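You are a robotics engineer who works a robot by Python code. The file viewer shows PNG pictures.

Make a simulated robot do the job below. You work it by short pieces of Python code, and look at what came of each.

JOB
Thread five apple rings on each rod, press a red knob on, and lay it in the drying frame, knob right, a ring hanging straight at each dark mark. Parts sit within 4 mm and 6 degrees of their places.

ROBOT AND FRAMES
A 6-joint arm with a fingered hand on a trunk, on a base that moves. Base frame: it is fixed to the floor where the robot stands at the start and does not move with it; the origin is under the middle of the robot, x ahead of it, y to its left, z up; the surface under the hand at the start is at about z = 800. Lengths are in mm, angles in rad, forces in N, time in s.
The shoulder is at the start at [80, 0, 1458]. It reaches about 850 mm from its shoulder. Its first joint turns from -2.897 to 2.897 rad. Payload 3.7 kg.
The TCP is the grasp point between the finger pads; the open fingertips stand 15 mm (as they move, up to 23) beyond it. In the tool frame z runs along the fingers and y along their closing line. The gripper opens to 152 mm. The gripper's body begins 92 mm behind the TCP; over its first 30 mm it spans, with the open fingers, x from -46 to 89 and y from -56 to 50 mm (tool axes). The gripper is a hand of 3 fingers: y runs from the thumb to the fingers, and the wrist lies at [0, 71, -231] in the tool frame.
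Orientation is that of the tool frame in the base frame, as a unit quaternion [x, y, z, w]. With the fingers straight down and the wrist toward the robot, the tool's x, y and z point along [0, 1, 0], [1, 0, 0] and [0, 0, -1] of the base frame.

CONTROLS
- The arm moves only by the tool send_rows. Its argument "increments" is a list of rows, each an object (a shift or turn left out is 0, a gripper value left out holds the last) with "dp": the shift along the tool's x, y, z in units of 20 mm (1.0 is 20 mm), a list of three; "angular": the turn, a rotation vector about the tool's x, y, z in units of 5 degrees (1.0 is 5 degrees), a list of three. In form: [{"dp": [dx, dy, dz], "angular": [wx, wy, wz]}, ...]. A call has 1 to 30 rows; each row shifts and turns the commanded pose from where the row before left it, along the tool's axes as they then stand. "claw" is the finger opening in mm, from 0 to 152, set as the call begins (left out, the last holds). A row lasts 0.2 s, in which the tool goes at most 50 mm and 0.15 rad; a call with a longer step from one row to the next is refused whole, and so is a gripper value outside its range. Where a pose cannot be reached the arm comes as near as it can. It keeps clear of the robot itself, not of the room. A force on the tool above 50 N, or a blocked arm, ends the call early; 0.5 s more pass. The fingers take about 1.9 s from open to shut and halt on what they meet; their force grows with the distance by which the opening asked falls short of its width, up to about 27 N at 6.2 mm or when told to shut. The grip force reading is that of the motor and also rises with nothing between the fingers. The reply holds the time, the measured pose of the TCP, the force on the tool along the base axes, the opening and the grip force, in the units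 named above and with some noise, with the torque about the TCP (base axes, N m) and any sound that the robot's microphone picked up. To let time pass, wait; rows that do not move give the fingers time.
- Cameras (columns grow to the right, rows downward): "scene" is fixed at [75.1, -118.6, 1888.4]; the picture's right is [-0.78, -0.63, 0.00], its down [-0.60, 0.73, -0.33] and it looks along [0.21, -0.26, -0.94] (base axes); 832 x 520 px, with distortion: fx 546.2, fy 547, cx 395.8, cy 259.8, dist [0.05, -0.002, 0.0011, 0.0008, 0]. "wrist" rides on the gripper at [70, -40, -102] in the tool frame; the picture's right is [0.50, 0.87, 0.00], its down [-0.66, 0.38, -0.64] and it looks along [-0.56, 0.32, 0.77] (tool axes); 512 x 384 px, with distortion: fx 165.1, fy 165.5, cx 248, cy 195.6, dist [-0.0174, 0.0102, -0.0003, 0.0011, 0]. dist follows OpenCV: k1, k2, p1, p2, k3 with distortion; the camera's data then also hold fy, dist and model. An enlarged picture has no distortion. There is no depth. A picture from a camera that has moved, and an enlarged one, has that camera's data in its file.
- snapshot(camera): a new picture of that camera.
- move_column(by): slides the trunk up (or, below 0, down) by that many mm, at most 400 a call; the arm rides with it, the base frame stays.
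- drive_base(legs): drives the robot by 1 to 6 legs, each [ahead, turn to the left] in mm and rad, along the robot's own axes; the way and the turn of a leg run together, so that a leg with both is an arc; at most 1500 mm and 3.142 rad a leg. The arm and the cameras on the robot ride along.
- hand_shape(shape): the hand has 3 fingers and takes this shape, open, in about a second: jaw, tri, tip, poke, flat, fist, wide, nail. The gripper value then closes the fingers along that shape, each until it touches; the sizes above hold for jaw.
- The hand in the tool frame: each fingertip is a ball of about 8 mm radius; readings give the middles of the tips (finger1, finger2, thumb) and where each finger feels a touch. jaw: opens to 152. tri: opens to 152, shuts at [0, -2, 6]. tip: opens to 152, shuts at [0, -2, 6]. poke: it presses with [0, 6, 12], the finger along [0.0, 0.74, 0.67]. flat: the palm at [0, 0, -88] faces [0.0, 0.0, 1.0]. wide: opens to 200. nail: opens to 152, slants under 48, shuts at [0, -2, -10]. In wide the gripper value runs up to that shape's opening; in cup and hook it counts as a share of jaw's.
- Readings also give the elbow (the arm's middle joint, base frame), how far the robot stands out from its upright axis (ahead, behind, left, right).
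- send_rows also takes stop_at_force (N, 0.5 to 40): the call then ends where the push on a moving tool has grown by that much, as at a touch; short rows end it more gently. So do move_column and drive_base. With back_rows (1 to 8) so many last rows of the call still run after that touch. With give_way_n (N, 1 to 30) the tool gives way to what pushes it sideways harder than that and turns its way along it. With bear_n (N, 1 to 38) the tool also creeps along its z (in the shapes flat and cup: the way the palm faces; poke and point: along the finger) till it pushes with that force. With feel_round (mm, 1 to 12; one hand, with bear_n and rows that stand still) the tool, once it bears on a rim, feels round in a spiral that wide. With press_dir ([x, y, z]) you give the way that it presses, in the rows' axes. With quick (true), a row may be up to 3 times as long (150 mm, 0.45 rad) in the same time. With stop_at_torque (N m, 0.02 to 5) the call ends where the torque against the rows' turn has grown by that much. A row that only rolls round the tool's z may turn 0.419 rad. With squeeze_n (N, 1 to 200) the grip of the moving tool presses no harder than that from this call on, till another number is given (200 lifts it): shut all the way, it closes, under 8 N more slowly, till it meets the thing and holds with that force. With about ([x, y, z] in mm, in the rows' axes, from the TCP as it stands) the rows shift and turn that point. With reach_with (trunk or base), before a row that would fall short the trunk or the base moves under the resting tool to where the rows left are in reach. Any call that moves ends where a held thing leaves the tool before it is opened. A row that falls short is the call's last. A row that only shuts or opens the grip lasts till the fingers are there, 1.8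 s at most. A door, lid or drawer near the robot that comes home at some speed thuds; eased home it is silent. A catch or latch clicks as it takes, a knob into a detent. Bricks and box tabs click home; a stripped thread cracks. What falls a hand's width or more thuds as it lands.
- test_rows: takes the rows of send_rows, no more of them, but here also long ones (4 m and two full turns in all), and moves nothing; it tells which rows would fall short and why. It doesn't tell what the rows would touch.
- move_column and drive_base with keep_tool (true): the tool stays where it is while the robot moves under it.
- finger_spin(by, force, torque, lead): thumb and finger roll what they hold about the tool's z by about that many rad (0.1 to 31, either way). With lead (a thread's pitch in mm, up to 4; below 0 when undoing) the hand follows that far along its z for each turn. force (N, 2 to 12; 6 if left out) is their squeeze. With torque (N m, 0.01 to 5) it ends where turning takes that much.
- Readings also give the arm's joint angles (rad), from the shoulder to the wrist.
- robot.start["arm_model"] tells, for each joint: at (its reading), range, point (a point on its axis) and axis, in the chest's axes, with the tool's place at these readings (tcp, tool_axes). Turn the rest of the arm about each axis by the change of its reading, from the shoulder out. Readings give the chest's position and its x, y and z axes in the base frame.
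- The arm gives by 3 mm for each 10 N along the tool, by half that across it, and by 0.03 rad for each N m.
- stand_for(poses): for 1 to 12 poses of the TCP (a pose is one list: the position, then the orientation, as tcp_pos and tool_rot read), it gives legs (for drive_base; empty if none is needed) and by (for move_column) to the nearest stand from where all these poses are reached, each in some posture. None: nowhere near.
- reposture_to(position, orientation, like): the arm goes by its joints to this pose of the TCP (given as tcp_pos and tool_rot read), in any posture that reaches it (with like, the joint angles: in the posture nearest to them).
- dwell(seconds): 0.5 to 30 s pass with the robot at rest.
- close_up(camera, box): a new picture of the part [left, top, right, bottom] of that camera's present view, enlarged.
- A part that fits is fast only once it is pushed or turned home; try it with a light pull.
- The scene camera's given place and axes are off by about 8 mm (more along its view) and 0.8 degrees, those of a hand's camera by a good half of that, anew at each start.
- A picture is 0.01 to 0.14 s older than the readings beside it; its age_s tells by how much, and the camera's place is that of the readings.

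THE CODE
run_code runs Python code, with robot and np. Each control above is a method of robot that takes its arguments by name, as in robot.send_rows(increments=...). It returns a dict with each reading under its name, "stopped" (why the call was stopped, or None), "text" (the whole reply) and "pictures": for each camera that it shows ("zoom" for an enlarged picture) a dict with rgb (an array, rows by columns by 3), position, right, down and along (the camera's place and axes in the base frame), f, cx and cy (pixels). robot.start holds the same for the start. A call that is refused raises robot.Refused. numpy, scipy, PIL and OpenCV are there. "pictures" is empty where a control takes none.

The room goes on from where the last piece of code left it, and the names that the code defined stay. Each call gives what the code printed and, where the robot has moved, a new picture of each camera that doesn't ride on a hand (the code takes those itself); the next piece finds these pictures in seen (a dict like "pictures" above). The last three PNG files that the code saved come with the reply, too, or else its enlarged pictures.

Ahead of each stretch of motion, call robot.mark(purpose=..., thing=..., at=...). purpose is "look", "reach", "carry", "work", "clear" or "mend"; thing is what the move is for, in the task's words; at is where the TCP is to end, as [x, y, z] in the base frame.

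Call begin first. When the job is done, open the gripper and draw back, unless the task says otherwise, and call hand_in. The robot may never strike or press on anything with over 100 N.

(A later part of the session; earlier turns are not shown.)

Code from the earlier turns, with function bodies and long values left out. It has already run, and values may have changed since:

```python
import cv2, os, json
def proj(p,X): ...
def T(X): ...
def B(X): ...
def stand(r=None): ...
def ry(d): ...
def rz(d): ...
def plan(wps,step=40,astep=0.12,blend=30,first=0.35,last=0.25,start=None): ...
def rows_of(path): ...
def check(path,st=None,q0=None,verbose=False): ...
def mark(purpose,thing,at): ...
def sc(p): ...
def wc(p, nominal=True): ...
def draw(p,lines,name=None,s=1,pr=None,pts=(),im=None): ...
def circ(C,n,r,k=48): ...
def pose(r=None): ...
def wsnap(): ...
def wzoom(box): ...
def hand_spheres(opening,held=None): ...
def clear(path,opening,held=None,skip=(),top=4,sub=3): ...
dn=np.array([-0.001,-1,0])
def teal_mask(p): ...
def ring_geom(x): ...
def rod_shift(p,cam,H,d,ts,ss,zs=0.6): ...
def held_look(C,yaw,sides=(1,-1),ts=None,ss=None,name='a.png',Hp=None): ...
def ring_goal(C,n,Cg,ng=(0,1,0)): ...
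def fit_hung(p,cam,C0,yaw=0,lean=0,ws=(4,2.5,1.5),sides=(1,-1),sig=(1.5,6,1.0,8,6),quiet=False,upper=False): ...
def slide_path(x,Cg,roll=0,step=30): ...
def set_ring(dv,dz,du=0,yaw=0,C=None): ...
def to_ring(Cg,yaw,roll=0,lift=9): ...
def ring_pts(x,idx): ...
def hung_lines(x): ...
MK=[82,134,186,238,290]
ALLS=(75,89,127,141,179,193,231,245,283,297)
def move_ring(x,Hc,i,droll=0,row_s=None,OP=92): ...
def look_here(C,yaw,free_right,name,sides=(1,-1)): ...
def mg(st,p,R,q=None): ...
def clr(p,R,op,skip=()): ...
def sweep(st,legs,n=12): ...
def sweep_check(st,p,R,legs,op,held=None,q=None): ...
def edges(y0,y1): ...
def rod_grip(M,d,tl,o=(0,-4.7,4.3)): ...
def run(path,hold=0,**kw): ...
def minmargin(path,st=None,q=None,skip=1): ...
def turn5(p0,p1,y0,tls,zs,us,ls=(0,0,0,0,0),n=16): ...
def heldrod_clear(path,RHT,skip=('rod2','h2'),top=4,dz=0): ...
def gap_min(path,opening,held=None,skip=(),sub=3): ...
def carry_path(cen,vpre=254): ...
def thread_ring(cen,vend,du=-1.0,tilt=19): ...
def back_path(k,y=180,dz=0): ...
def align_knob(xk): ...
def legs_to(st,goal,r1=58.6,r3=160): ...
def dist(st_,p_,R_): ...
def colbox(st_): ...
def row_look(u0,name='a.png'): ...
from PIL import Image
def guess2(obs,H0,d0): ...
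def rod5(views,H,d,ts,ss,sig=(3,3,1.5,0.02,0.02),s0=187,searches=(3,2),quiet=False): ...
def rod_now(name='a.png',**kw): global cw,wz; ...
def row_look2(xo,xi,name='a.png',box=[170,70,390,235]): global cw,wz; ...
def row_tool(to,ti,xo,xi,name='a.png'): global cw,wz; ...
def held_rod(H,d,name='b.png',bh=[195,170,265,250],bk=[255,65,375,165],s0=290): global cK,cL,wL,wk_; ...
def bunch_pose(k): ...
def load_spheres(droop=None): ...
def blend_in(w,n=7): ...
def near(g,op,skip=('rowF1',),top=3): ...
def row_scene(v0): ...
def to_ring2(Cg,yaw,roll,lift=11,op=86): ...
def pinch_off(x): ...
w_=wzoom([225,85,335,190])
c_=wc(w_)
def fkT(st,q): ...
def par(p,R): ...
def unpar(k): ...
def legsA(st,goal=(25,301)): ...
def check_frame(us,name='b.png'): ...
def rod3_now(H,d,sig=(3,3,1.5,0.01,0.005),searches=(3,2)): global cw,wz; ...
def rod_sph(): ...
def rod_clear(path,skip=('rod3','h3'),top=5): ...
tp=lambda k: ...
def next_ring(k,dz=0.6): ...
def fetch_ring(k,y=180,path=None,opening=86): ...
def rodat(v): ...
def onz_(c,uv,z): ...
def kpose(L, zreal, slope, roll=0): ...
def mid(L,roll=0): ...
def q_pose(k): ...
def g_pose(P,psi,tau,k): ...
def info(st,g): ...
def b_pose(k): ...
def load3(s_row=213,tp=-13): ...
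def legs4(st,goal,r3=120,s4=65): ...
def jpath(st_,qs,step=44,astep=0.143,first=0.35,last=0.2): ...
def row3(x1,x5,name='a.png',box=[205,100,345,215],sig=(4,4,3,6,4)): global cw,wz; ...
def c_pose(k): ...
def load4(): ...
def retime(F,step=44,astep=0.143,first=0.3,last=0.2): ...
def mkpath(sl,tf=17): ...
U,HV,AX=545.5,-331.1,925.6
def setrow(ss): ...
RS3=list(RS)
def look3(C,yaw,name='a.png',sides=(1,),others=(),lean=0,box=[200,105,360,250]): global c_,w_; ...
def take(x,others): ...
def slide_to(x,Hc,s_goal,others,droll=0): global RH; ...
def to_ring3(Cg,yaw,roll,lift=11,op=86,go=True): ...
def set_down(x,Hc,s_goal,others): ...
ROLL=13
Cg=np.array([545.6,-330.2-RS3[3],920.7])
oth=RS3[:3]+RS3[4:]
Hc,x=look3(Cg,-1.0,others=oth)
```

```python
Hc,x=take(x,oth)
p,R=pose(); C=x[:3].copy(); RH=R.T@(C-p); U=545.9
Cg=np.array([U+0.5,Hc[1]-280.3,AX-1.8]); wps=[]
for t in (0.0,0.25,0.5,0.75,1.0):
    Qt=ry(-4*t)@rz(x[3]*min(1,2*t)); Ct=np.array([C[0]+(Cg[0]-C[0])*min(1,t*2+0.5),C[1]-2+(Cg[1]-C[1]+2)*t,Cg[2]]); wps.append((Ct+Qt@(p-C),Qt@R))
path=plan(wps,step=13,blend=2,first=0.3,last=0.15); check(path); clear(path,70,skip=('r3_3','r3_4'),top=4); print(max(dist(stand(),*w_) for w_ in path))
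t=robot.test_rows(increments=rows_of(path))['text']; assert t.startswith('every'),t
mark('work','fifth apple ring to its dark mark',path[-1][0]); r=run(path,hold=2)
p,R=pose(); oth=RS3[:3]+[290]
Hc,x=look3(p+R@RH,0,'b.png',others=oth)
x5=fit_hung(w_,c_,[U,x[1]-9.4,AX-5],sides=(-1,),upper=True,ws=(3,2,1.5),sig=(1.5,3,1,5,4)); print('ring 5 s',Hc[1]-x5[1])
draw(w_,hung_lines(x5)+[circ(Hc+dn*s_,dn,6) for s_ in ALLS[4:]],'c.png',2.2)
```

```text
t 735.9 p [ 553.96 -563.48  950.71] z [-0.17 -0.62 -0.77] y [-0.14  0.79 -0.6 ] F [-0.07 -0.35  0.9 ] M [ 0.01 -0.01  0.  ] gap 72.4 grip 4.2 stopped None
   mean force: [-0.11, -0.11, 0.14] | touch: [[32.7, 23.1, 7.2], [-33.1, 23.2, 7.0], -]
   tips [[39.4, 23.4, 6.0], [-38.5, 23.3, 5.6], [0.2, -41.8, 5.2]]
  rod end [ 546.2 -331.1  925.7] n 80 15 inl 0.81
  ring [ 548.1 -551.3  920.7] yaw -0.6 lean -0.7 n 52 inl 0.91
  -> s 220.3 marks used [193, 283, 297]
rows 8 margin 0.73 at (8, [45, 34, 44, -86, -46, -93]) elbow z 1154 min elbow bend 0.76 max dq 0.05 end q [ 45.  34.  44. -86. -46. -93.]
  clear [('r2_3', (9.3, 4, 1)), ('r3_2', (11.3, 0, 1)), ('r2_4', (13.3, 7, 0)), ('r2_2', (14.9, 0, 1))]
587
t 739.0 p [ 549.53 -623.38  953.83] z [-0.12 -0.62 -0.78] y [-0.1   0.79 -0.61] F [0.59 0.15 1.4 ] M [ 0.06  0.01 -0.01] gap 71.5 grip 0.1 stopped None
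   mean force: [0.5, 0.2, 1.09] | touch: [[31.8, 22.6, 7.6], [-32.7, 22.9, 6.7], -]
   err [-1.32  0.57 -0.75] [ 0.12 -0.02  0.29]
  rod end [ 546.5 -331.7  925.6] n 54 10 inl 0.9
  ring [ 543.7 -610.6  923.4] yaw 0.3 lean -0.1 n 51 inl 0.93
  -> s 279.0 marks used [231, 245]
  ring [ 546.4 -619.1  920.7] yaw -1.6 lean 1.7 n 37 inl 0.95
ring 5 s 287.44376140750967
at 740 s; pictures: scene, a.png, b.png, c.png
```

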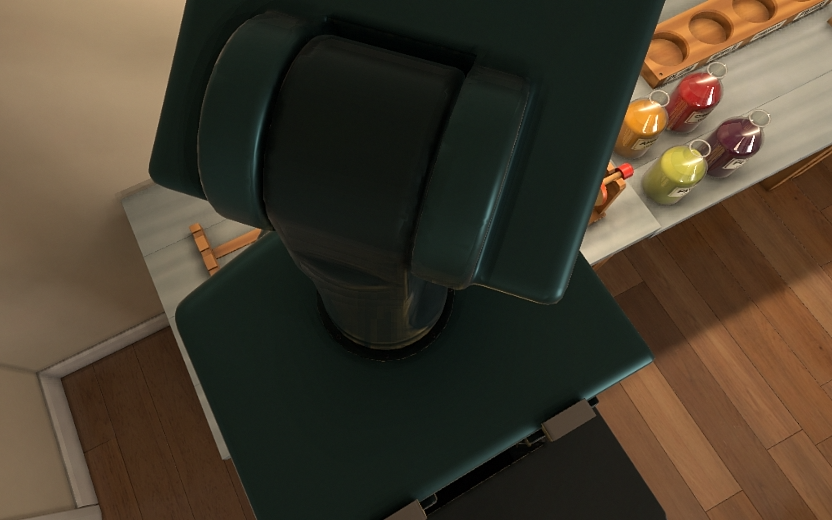

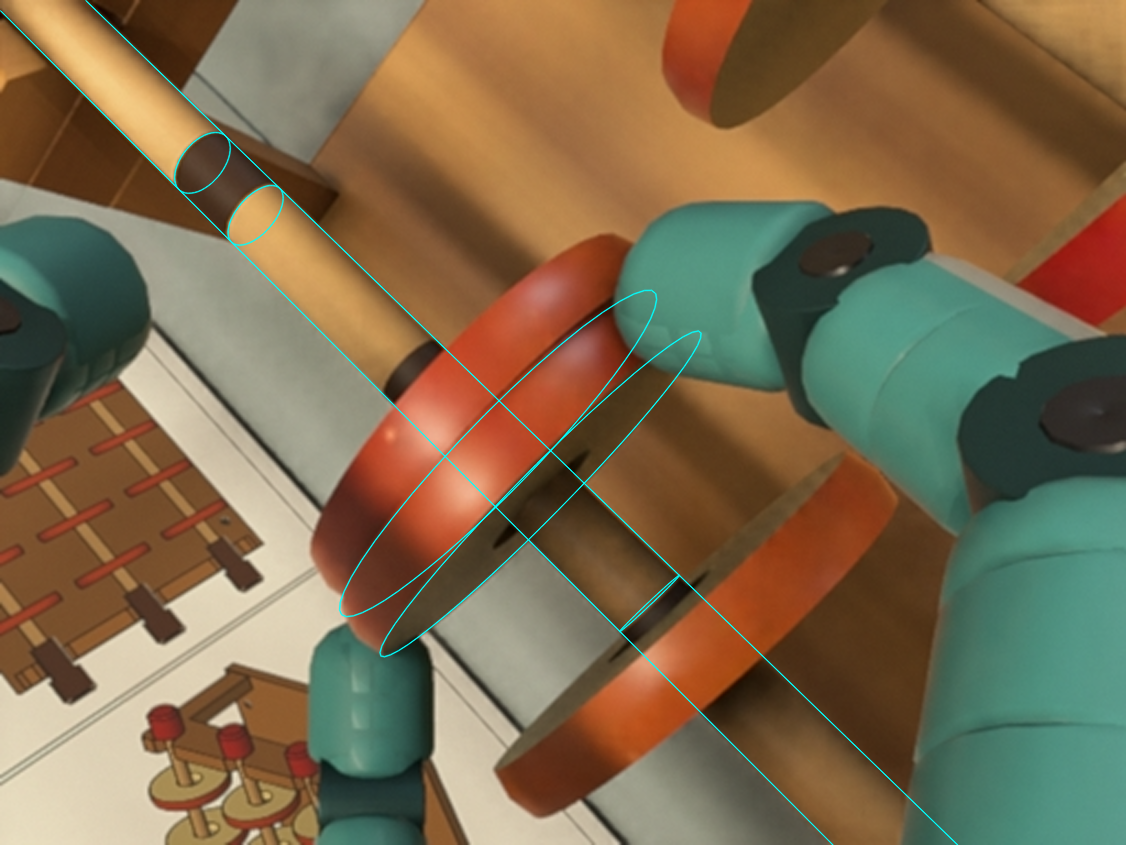

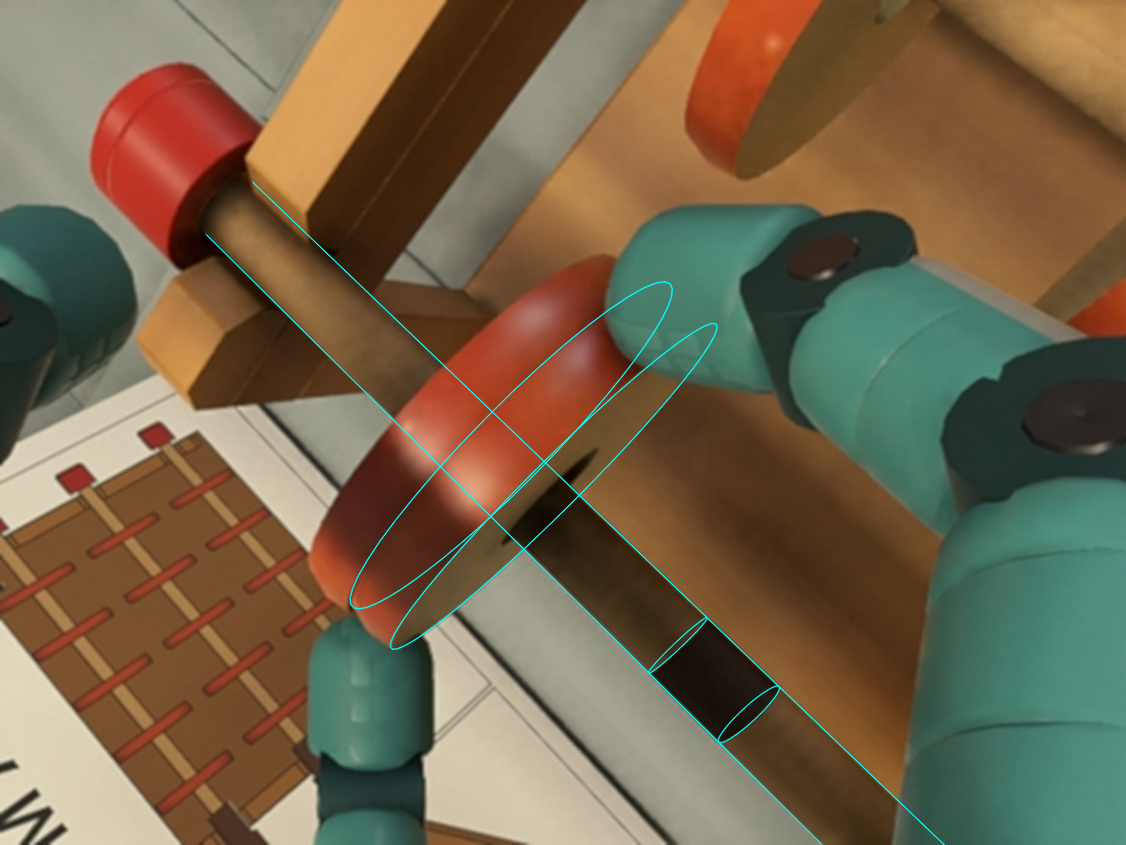

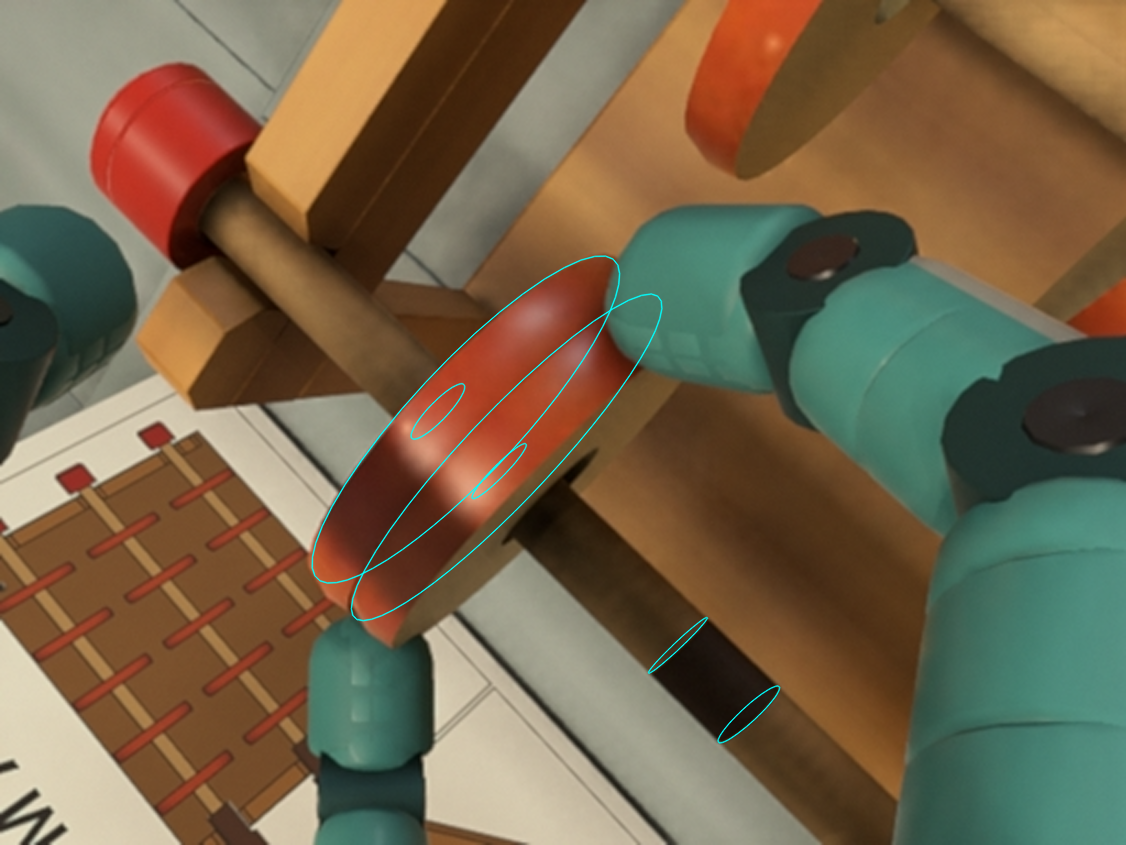

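```python
p,R=pose(); r=run([(p,R),(p+[1.6,-2.0,0.8],R)],hold=1)
p,R=pose(); Hc,x=look3(x[:3]+[1.6,-2,0.8],0,'a.png',others=oth); s4=Hc[1]-x[1]
if 279.8<s4<282.3:
    C=x[:3].copy(); RH=R.T@(C-p); Cg=np.array([Hc[0]+0.3,Hc[1]-237.8,AX-1.2]); Q=ry(3)@rz(x[3])
    path=plan([(p+[0,6,0.3],R),(Cg+Q@(p-C),Q@R)],step=16,blend=3,first=0.25,last=0.2); check(path)
    mark('carry','fourth apple ring to its dark mark',path[-1][0]); r=run(path,hold=2)
    p,R=pose(); Hc,x=look3(p+R@RH,0,'b.png',others=oth)
    x5=fit_hung(w_,c_,[U,Hc[1]-290,AX-5],sides=(1,),ws=(3,2,1.5),sig=(1.5,4,1,6,5)); print('ring 5 s',Hc[1]-x5[1])
    draw(w_,hung_lines(x5)+hung_lines(x)+[circ(Hc+dn*s_,dn,6) for s_ in ALLS[4:]],'b.png',2.2)
```

```text
t 743.0 p [ 551.12 -625.09  954.19] z [-0.12 -0.62 -0.78] y [-0.1   0.79 -0.61] F [-0.21  0.24  0.1 ] M [ 0.03 -0.03 -0.03] gap 71.2 grip 0.1 stopped None
   touch: [[32.0, 23.2, 7.1], [-32.6, 23.4, 7.8], -]
   err [-0.02  0.83 -1.25] [-0.    0.1  -0.01]
  rod end [ 546.7 -331.5  925.6] n 54 10 inl 0.87
  ring [ 544.1 -612.8  924.1] yaw 0.7 lean -0.3 n 49 inl 0.96
  -> s 281.3 marks used [231, 245]
rows 6 margin 0.75 at (1, [45, 33, 45, -85, -47, -94]) elbow z 1160 min elbow bend 0.76 max dq 0.05 end q [  41.   28.   54.  -81.  -51. -101.]
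t 745.8 p [ 555.74 -581.76  953.85] z [-0.15 -0.62 -0.77] y [-0.14  0.79 -0.6 ] F [-0.72  0.67  1.2 ] M [0.03 0.02 0.02] gap 70.8 grip 0.0 stopped None
   mean force: [-0.76, -0.26, 1.03] | touch: [[32.4, 22.8, 6.8], [-31.4, 23.2, 6.9], -]
   err [ 0.03 -0.83 -0.61] [-0.11 -0.03 -0.17]
  rod end [ 547.1 -330.2  926.3] n 52 15 inl 0.86
  ring [ 547.5 -569.1  924.2] yaw -0.1 lean -1.0 n 51 inl 0.98
  -> s 239.0 marks used [193, 231, 283]
  ring [ 546.7 -621.2  919.9] yaw 0.4 lean -0.1 n 74 inl 0.96
ring 5 s 291.0565050822718
at 746 s; pictures: scene, a.png, b.png
```

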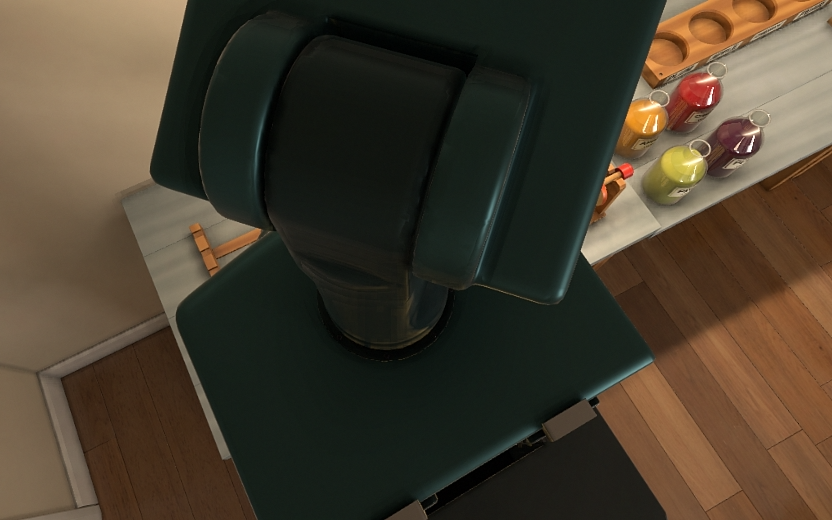

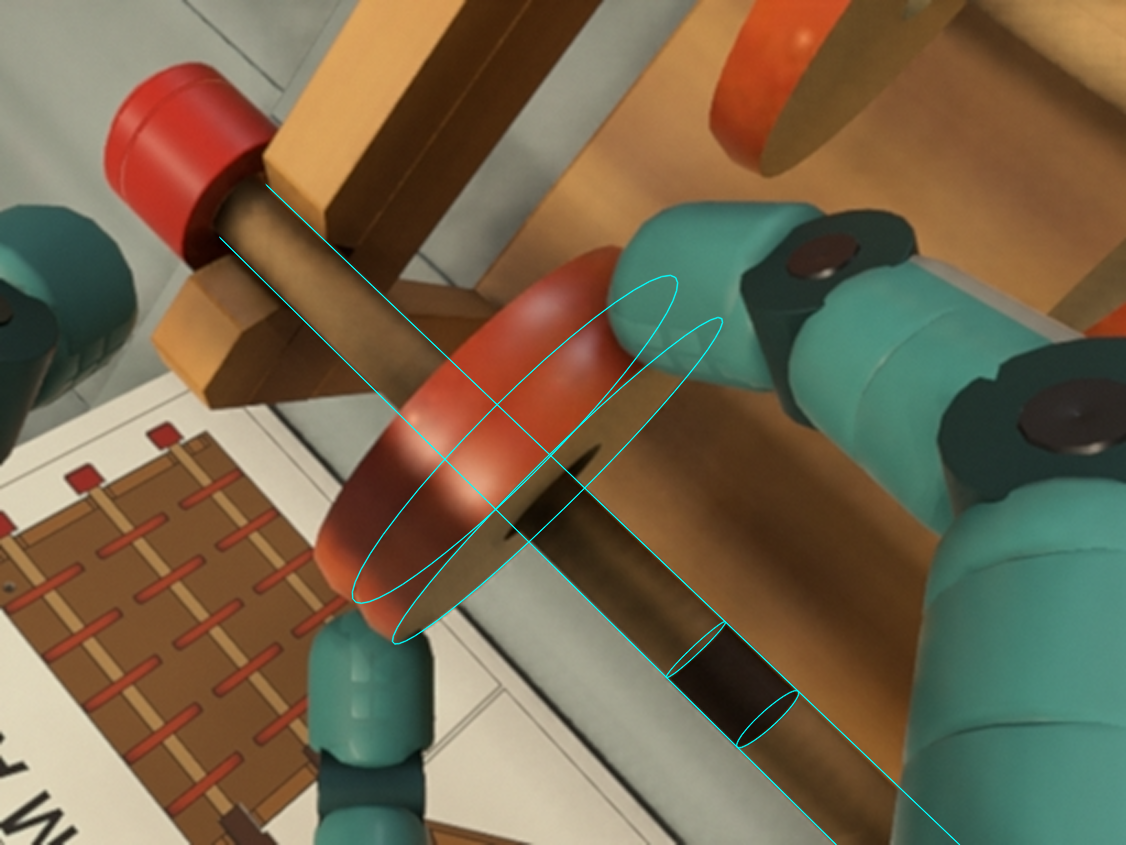

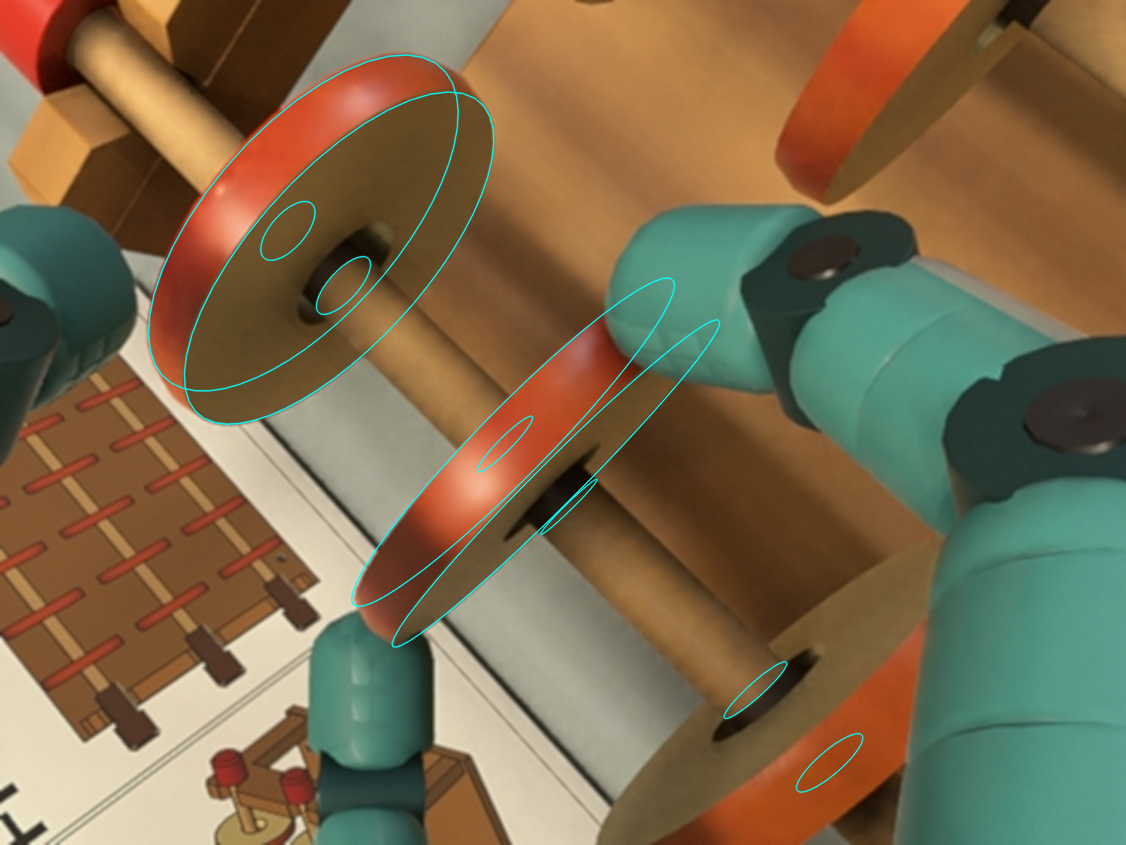

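```python
oth=RS3[:3]+[291]
Hc,x=set_down(x,Hc,MK[3],oth)
RS3[3]=Hc[1]-x[1]; RS3[4]=291; setrow(RS3); print(RS3)
```

```text
t 746.3 p [ 555.54 -581.44  952.35] z [-0.16 -0.62 -0.77] y [-0.14  0.79 -0.6 ] F [-1.   -0.21  2.9 ] M [0.02 0.04 0.02] gap 70.4 grip 0.1 stopped None
   touch: [[31.4, 22.4, 7.1], [-31.7, 22.4, 8.2], -]
   err [ 0.35 -1.32  1.19] [-0.12  0.02 -0.09]
  rod end [ 546.8 -329.8  925. ] n 54 15 inl 0.86
  ring [ 547.7 -568.9  921.2] yaw 0.6 lean -0.4 n 50 inl 0.96
  -> s 239.1 marks used [193, 231, 283]
t 747.3 p [ 555.4  -581.78  951.95] z [-0.15 -0.62 -0.77] y [-0.14  0.79 -0.6 ] F [ 0.42 -0.47  0.3 ] M [ 0.02 -0.01  0.  ] gap 84.4 grip 0.1 stopped None
   mean force: [-0.03, -0.07, 1.27]
   tips [[42.6, 24.9, 6.4], [-44.2, 24.3, 6.5], [-0.5, -50.7, 5.4]]
  rod end [ 546.9 -330.8  925.7] n 52 15 inl 0.83
  ring [ 547.  -569.4  920.8] yaw 1.3 lean -0.3 n 64 inl 0.88
  -> s 238.6 marks used [193, 231, 283]
[np.float64(83.46576293525021), np.float64(133.3531213710171), np.float64(186.15184842859492), np.float64(238.62632557305676), 291]
at 748 s; pictures: scene, b.png, c.png
```

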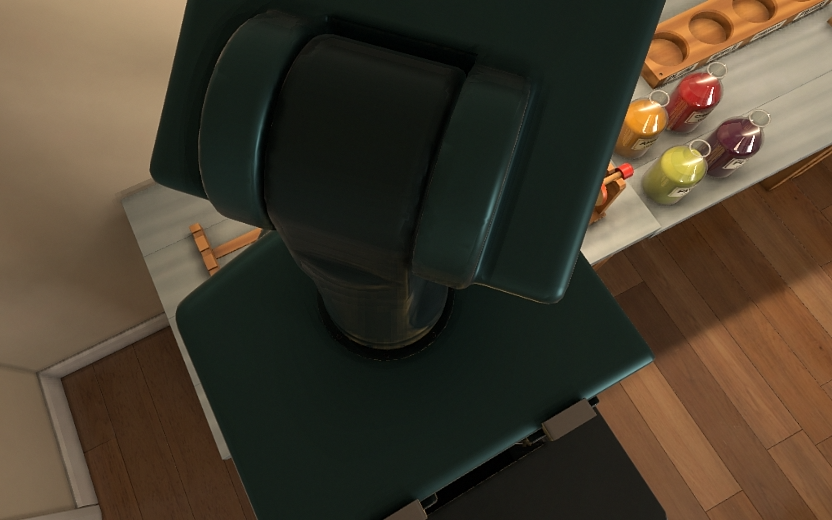

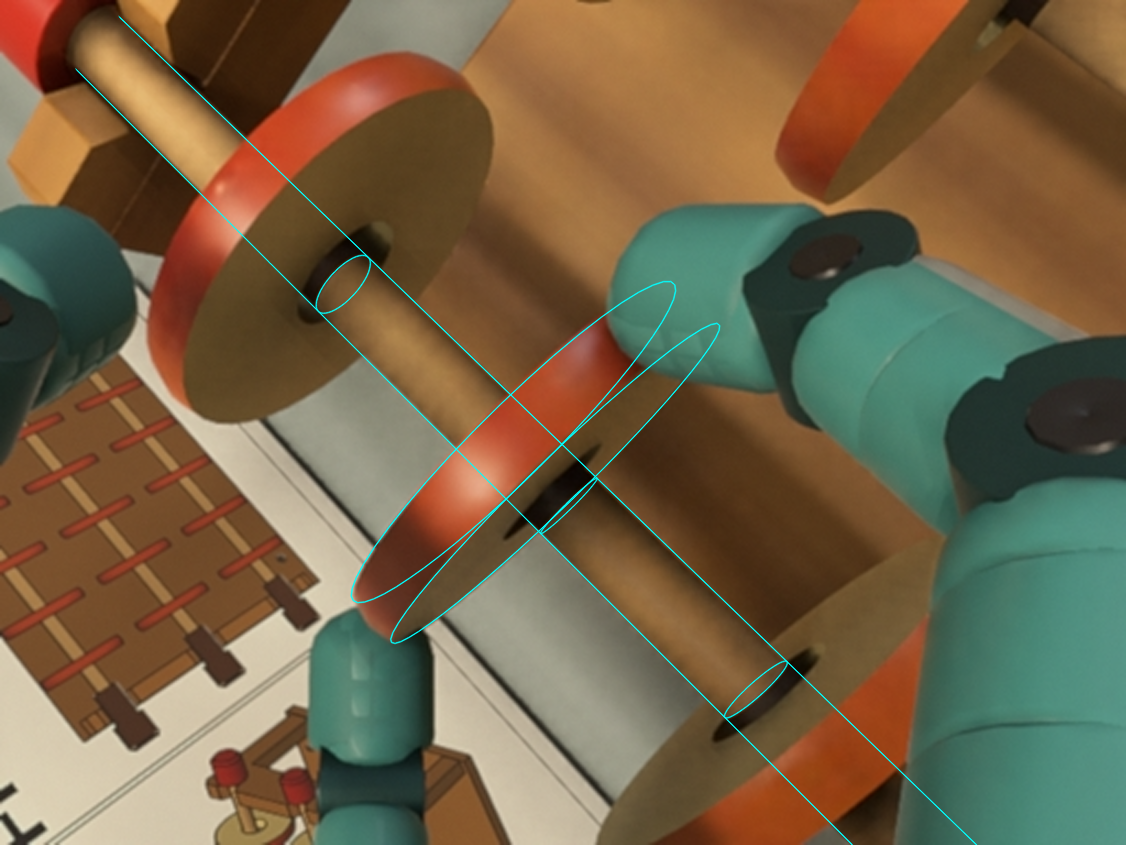

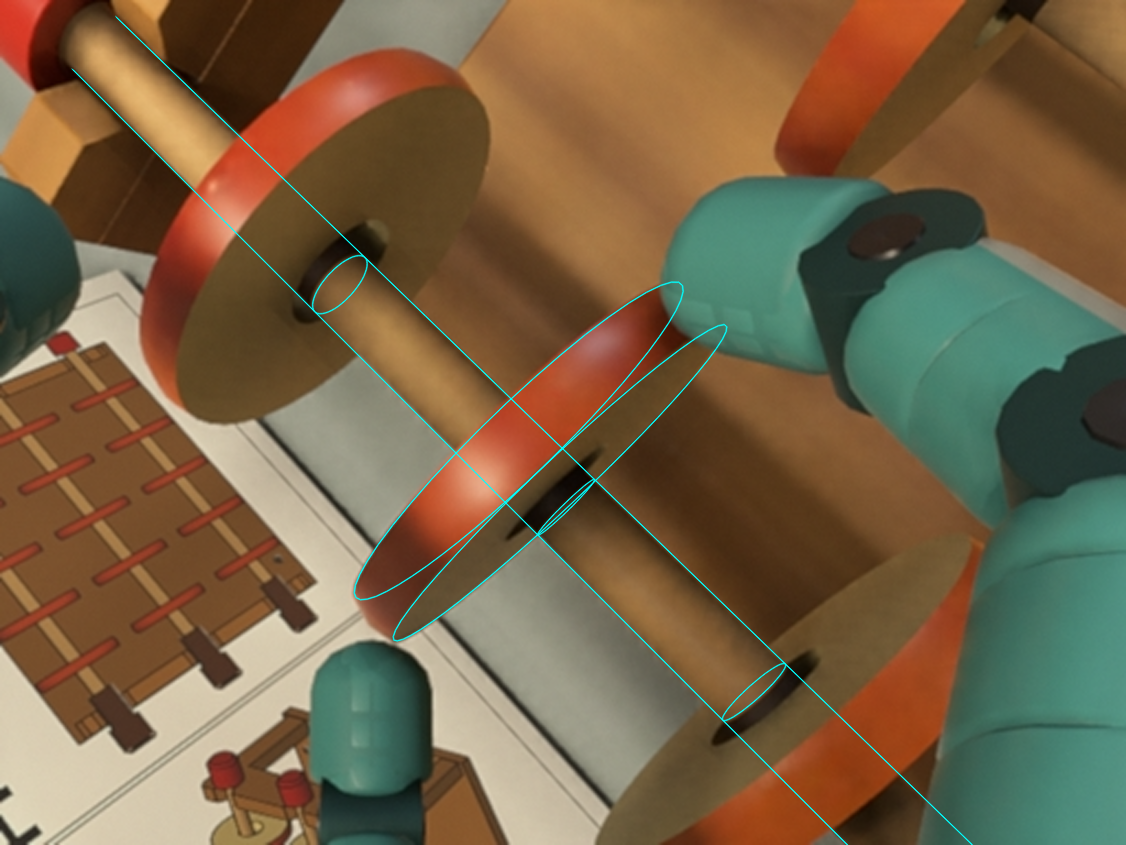

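```python
wf=wsnap(); cf=wc(wf); p,R=pose()
g_=wf['rgb'].astype(float)+1
hm=np.zeros((384,512),np.uint8)
Hs=hand_spheres(86)[:18]
for poly in ([(60,384),(75,320),(73,170),(160,140),(195,135),(198,165),(135,205),(165,295),(235,295),(237,213),(258,213),(260,295),(332,295),(352,190),(297,160),(300,133),(350,135),(412,165),(415,320),(470,384)],):
    cv2.fillPoly(hm,[np.array(poly,np.int32)],1)
pts=np.array([[u_,-332-s_,z_] for u_ in (369,457.5,546) for s_ in (10,82,134,186,238,290,360) for z_ in (925,)])
o_t=R.T@(T(cf['position'])-p); res=[]
def vis(pn,Rn):
    X=(pts-pn)@Rn@R.T+p; uv=proj(cf,B(X)); dep=(B(X)-cf['position'])@cf['along']; ok=(dep>20)&(uv[:,0]>12)&(uv[:,0]<500)&(uv[:,1]>12)&(uv[:,1]<372)
    hd_=cv2.dilate(hm,np.ones((15,15),np.uint8)); ok2=np.array([o and not hd_[int(b),int(a)] for o,(a,b) in zip(ok,uv)]); return ok2
for u_ in (520,560,590):
    for v_ in (-520,-480,-440,-400,-360):
        for z_ in (1070,1110):
            pn=np.array([u_,v_,z_],float); m=mg(stand(),pn,R); res.append((int(vis(pn,R).sum()),u_,v_,z_,m,near((pn,R),86,top=1)[0][:2]))
for r_ in sorted(res,key=lambda a:-a[0])[:10]: print(r_)
```

```text
(19, 520, -360, 1110, 0.44, (95, 'card3'))
(18, 520, -440, 1110, 0.51, (95, 'card3'))
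(18, 520, -400, 1110, 0.53, (95, 'card3'))
(17, 520, -440, 1070, 0.65, (77, 'r3_0'))
(17, 520, -400, 1070, 0.59, (80, 'r3_0'))
(17, 520, -360, 1070, 0.48, (93, 'hF2'))
(17, 560, -400, 1110, 0.53, (55, 'card3'))
(17, 560, -360, 1110, 0.44, (56, 'card3'))
(16, 520, -520, 1070, 0.62, (77, 'r3_2'))
(16, 520, -480, 1110, 0.5, (95, 'card3'))
at 748 s; pictures: none, as the robot has not moved
```

```python
up=ry(12)@[0,0,1.]; pe=np.array([515,-390,1110.])
path=plan([(p+up*14+[0,1,0],R),(p+up*50+[-4,10,0],R),(pe,R)],step=40,blend=12,first=0.2,last=0.25); check(path); clear(path,86,top=5)
mark('clear','drying frame',pe); r=run(path,hold=1,claw=88.)
wf=wsnap(); cf=wc(wf); Image.fromarray(wf['rgb']).resize((1126,845),Image.LANCZOS).save('a.png')
print(proj(cf,B(pts)).round().astype(int).reshape(3,7,2).tolist())
```

```text
rows 10 margin 0.50 at (10, [18, 9, 118, -72, -85, -142]) elbow z 1114 min elbow bend 0.92 max dq 0.20 end q [  18.    9.  118.  -72.  -85. -142.]
  clear [('r3_3', (-1.3, 0, 0)), ('r2_3', (9.3, 0, 0)), ('r3_4', (15.1, 0, 12)), ('r2_2', (20.2, 0, 2)), ('r3_2', (23.3, 0, 2))]
t 750.1 p [ 514.27 -390.05 1109.73] z [-0.15 -0.62 -0.77] y [-0.13  0.78 -0.6 ] F [ 0.81  0.13 -0.3 ] M [ 0.05  0.06 -0.04] gap 87.3 grip 0.1 stopped None
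   err [-2.07 -0.14 -0.77] [-0.07 -0.09 -0.01]
[[[388, 125], [347, 95], [320, 76], [296, 58], [273, 42], [252, 27], [227, 8]], [[337, 172], [303, 143], [281, 125], [261, 107], [242, 91], [225, 76], [203, 57]], [[297, 209], [269, 181], [251, 163], [233, 146], [217, 130], [202, 115], [183, 97]]]
at 750 s; pictures: scene, a.png
```

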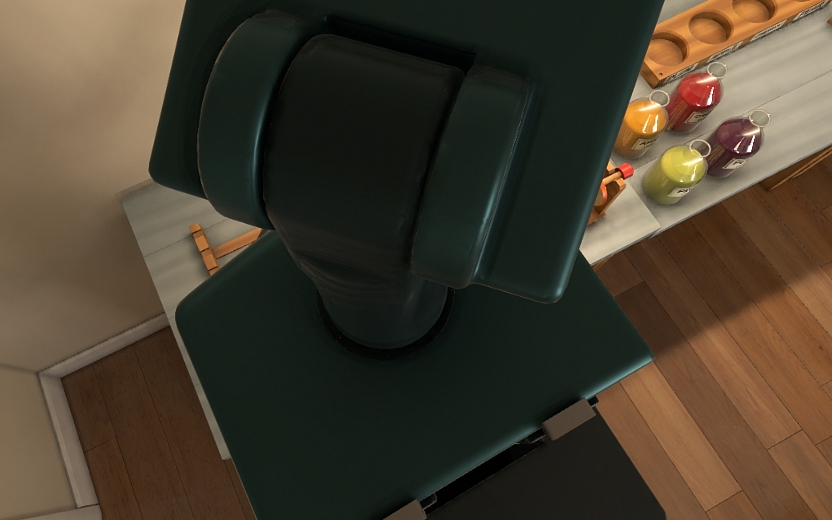

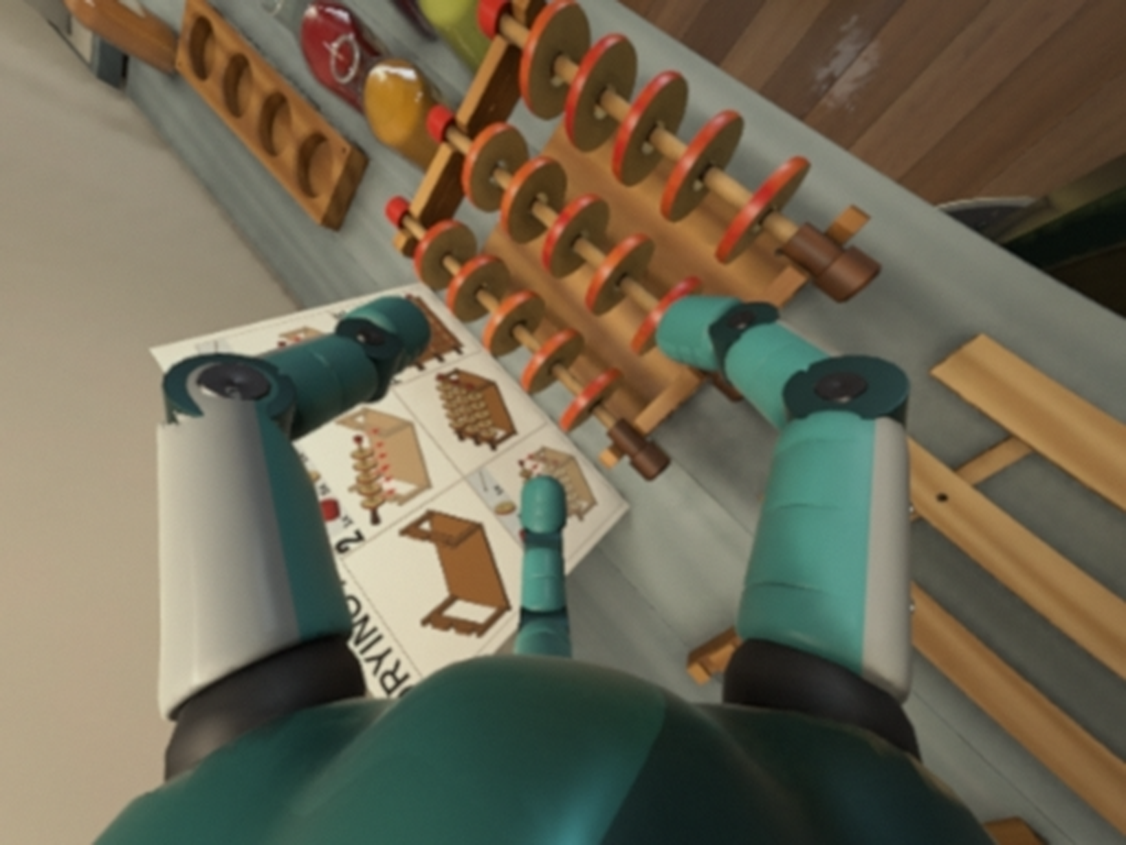

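```python
boxes={369.5:[205,0,410,150],458:[185,35,350,190],546.3:[165,80,315,225]}
for (u_,bx),nm in zip(boxes.items(),'abc'):
    w_=wzoom(bx); c_=wc(w_)
    Hs_=rod_shift(w_,c_,[u_,-332.0,925.4],dn,np.r_[58:70:2,102:122:3,156:174:3,212:226:3,268:280:3],(75,127,179,231,283),zs=0.3); L=[]; out=[]
    for s_ in MK:
        x_=fit_hung(w_,c_,[Hs_[0],Hs_[1]-s_,920.5],sig=(2,5,1,8,6),ws=(3,2,1.5),sides=(1,),quiet=True); L+=hung_lines(x_); out.append((round(float(Hs_[1]-x_[1]),1),round(float(x_[3]),1),round(float(x_[4]),1),round(float(x_[2]),1)))
    print(out)
    draw(w_,L+[circ(Hs_,dn,14),circ(Hs_+dn*349,dn,14),circ(Hs_+dn*373,dn,11)],nm+'.png',2.2)
```

```text
rod end [ 370.8 -332.8  925.6] n 56 24 inl 0.63
[(82.1, 0.0, -0.8, 915.8), (136.5, -0.7, -0.9, 916.9), (187.4, -0.6, -0.9, 917.2), (239.6, -0.2, -0.9, 917.5), (292.4, -0.1, -1.4, 917.5)]
  rod end [ 459.7 -331.7  925.4] n 44 20 inl 0.64
[(82.7, -0.2, -1.1, 919.2), (135.5, -0.1, -1.0, 916.4), (187.7, 0.7, -1.0, 916.7), (241.4, 0.6, -1.0, 916.0), (292.8, 0.1, -1.8, 916.8)]
  rod end [ 548.5 -330.9  926.2] n 56 23 inl 0.76
[(83.0, 0.6, -1.0, 920.4), (133.3, 0.4, -1.5, 919.9), (187.4, 1.2, -1.4, 917.2), (239.2, 1.5, -1.4, 919.4), (293.5, 0.2, -1.4, 917.1)]
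at 750 s; pictures: a.png, b.png, c.png
```

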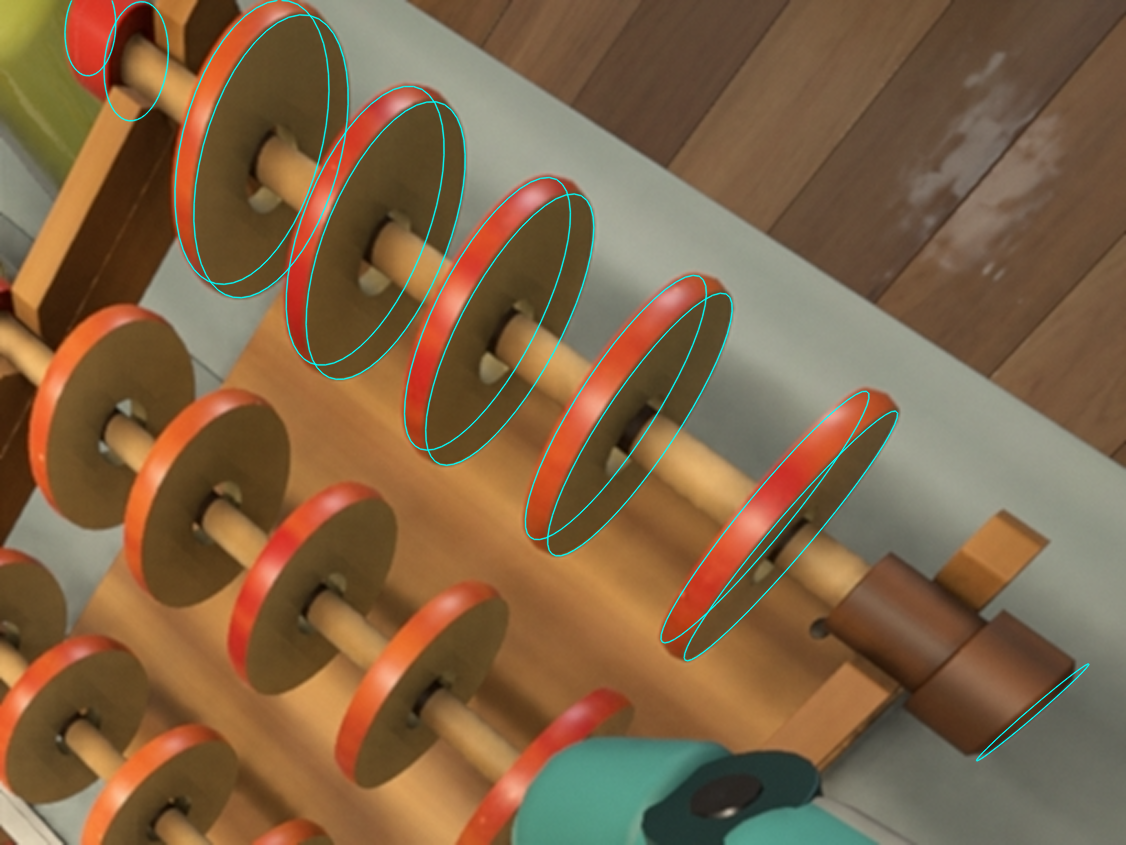

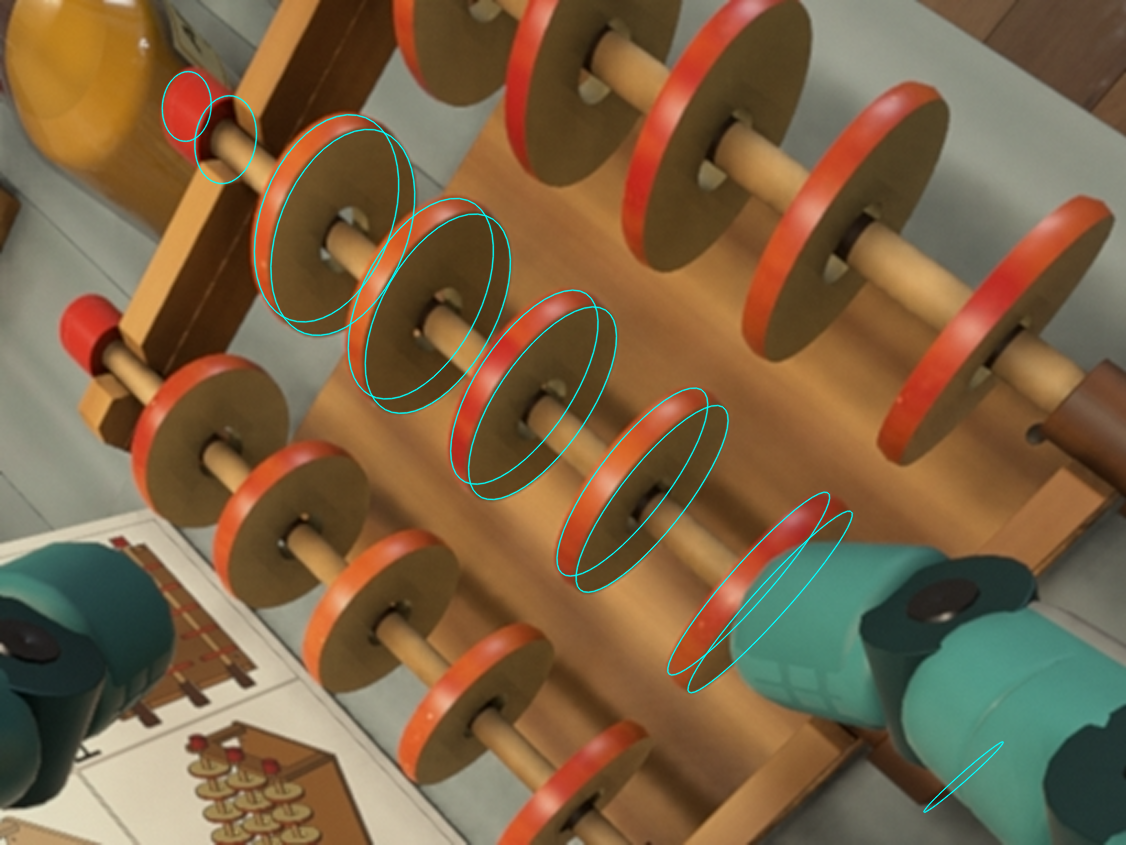

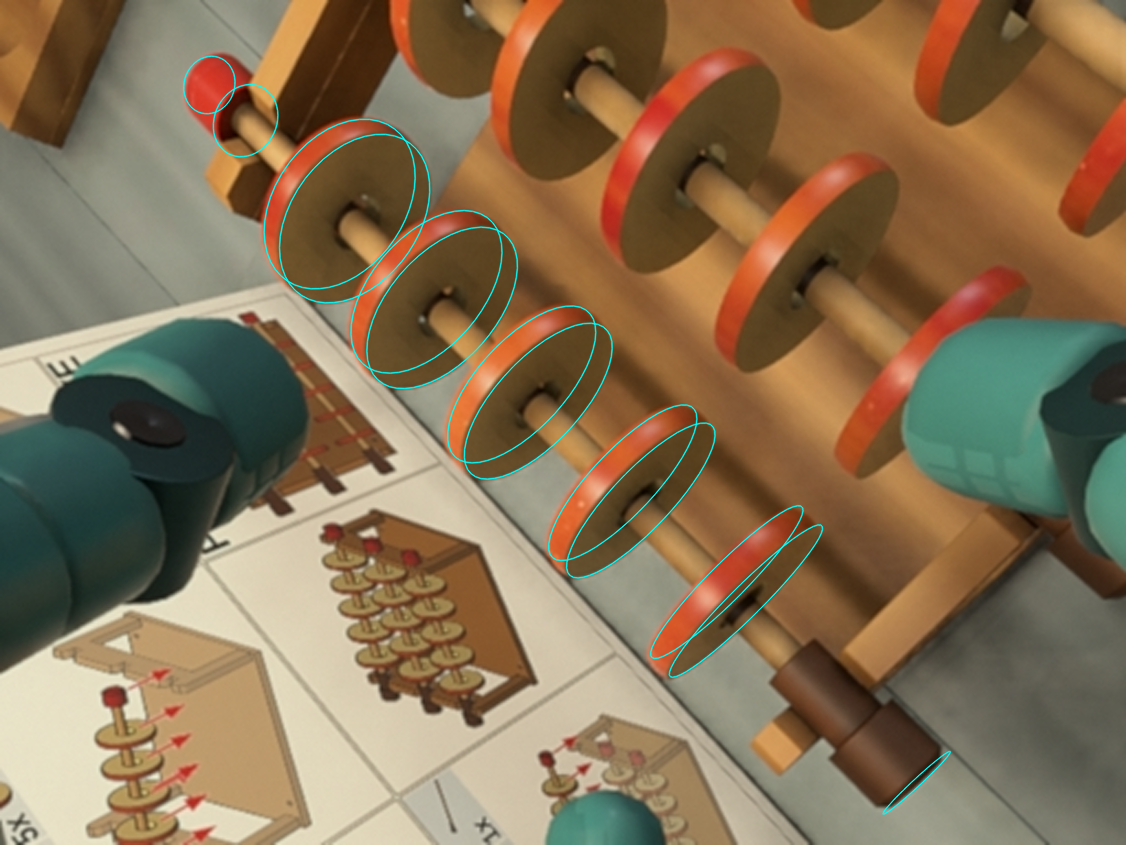

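Request:
hand_in()

```text
Handed in.
```

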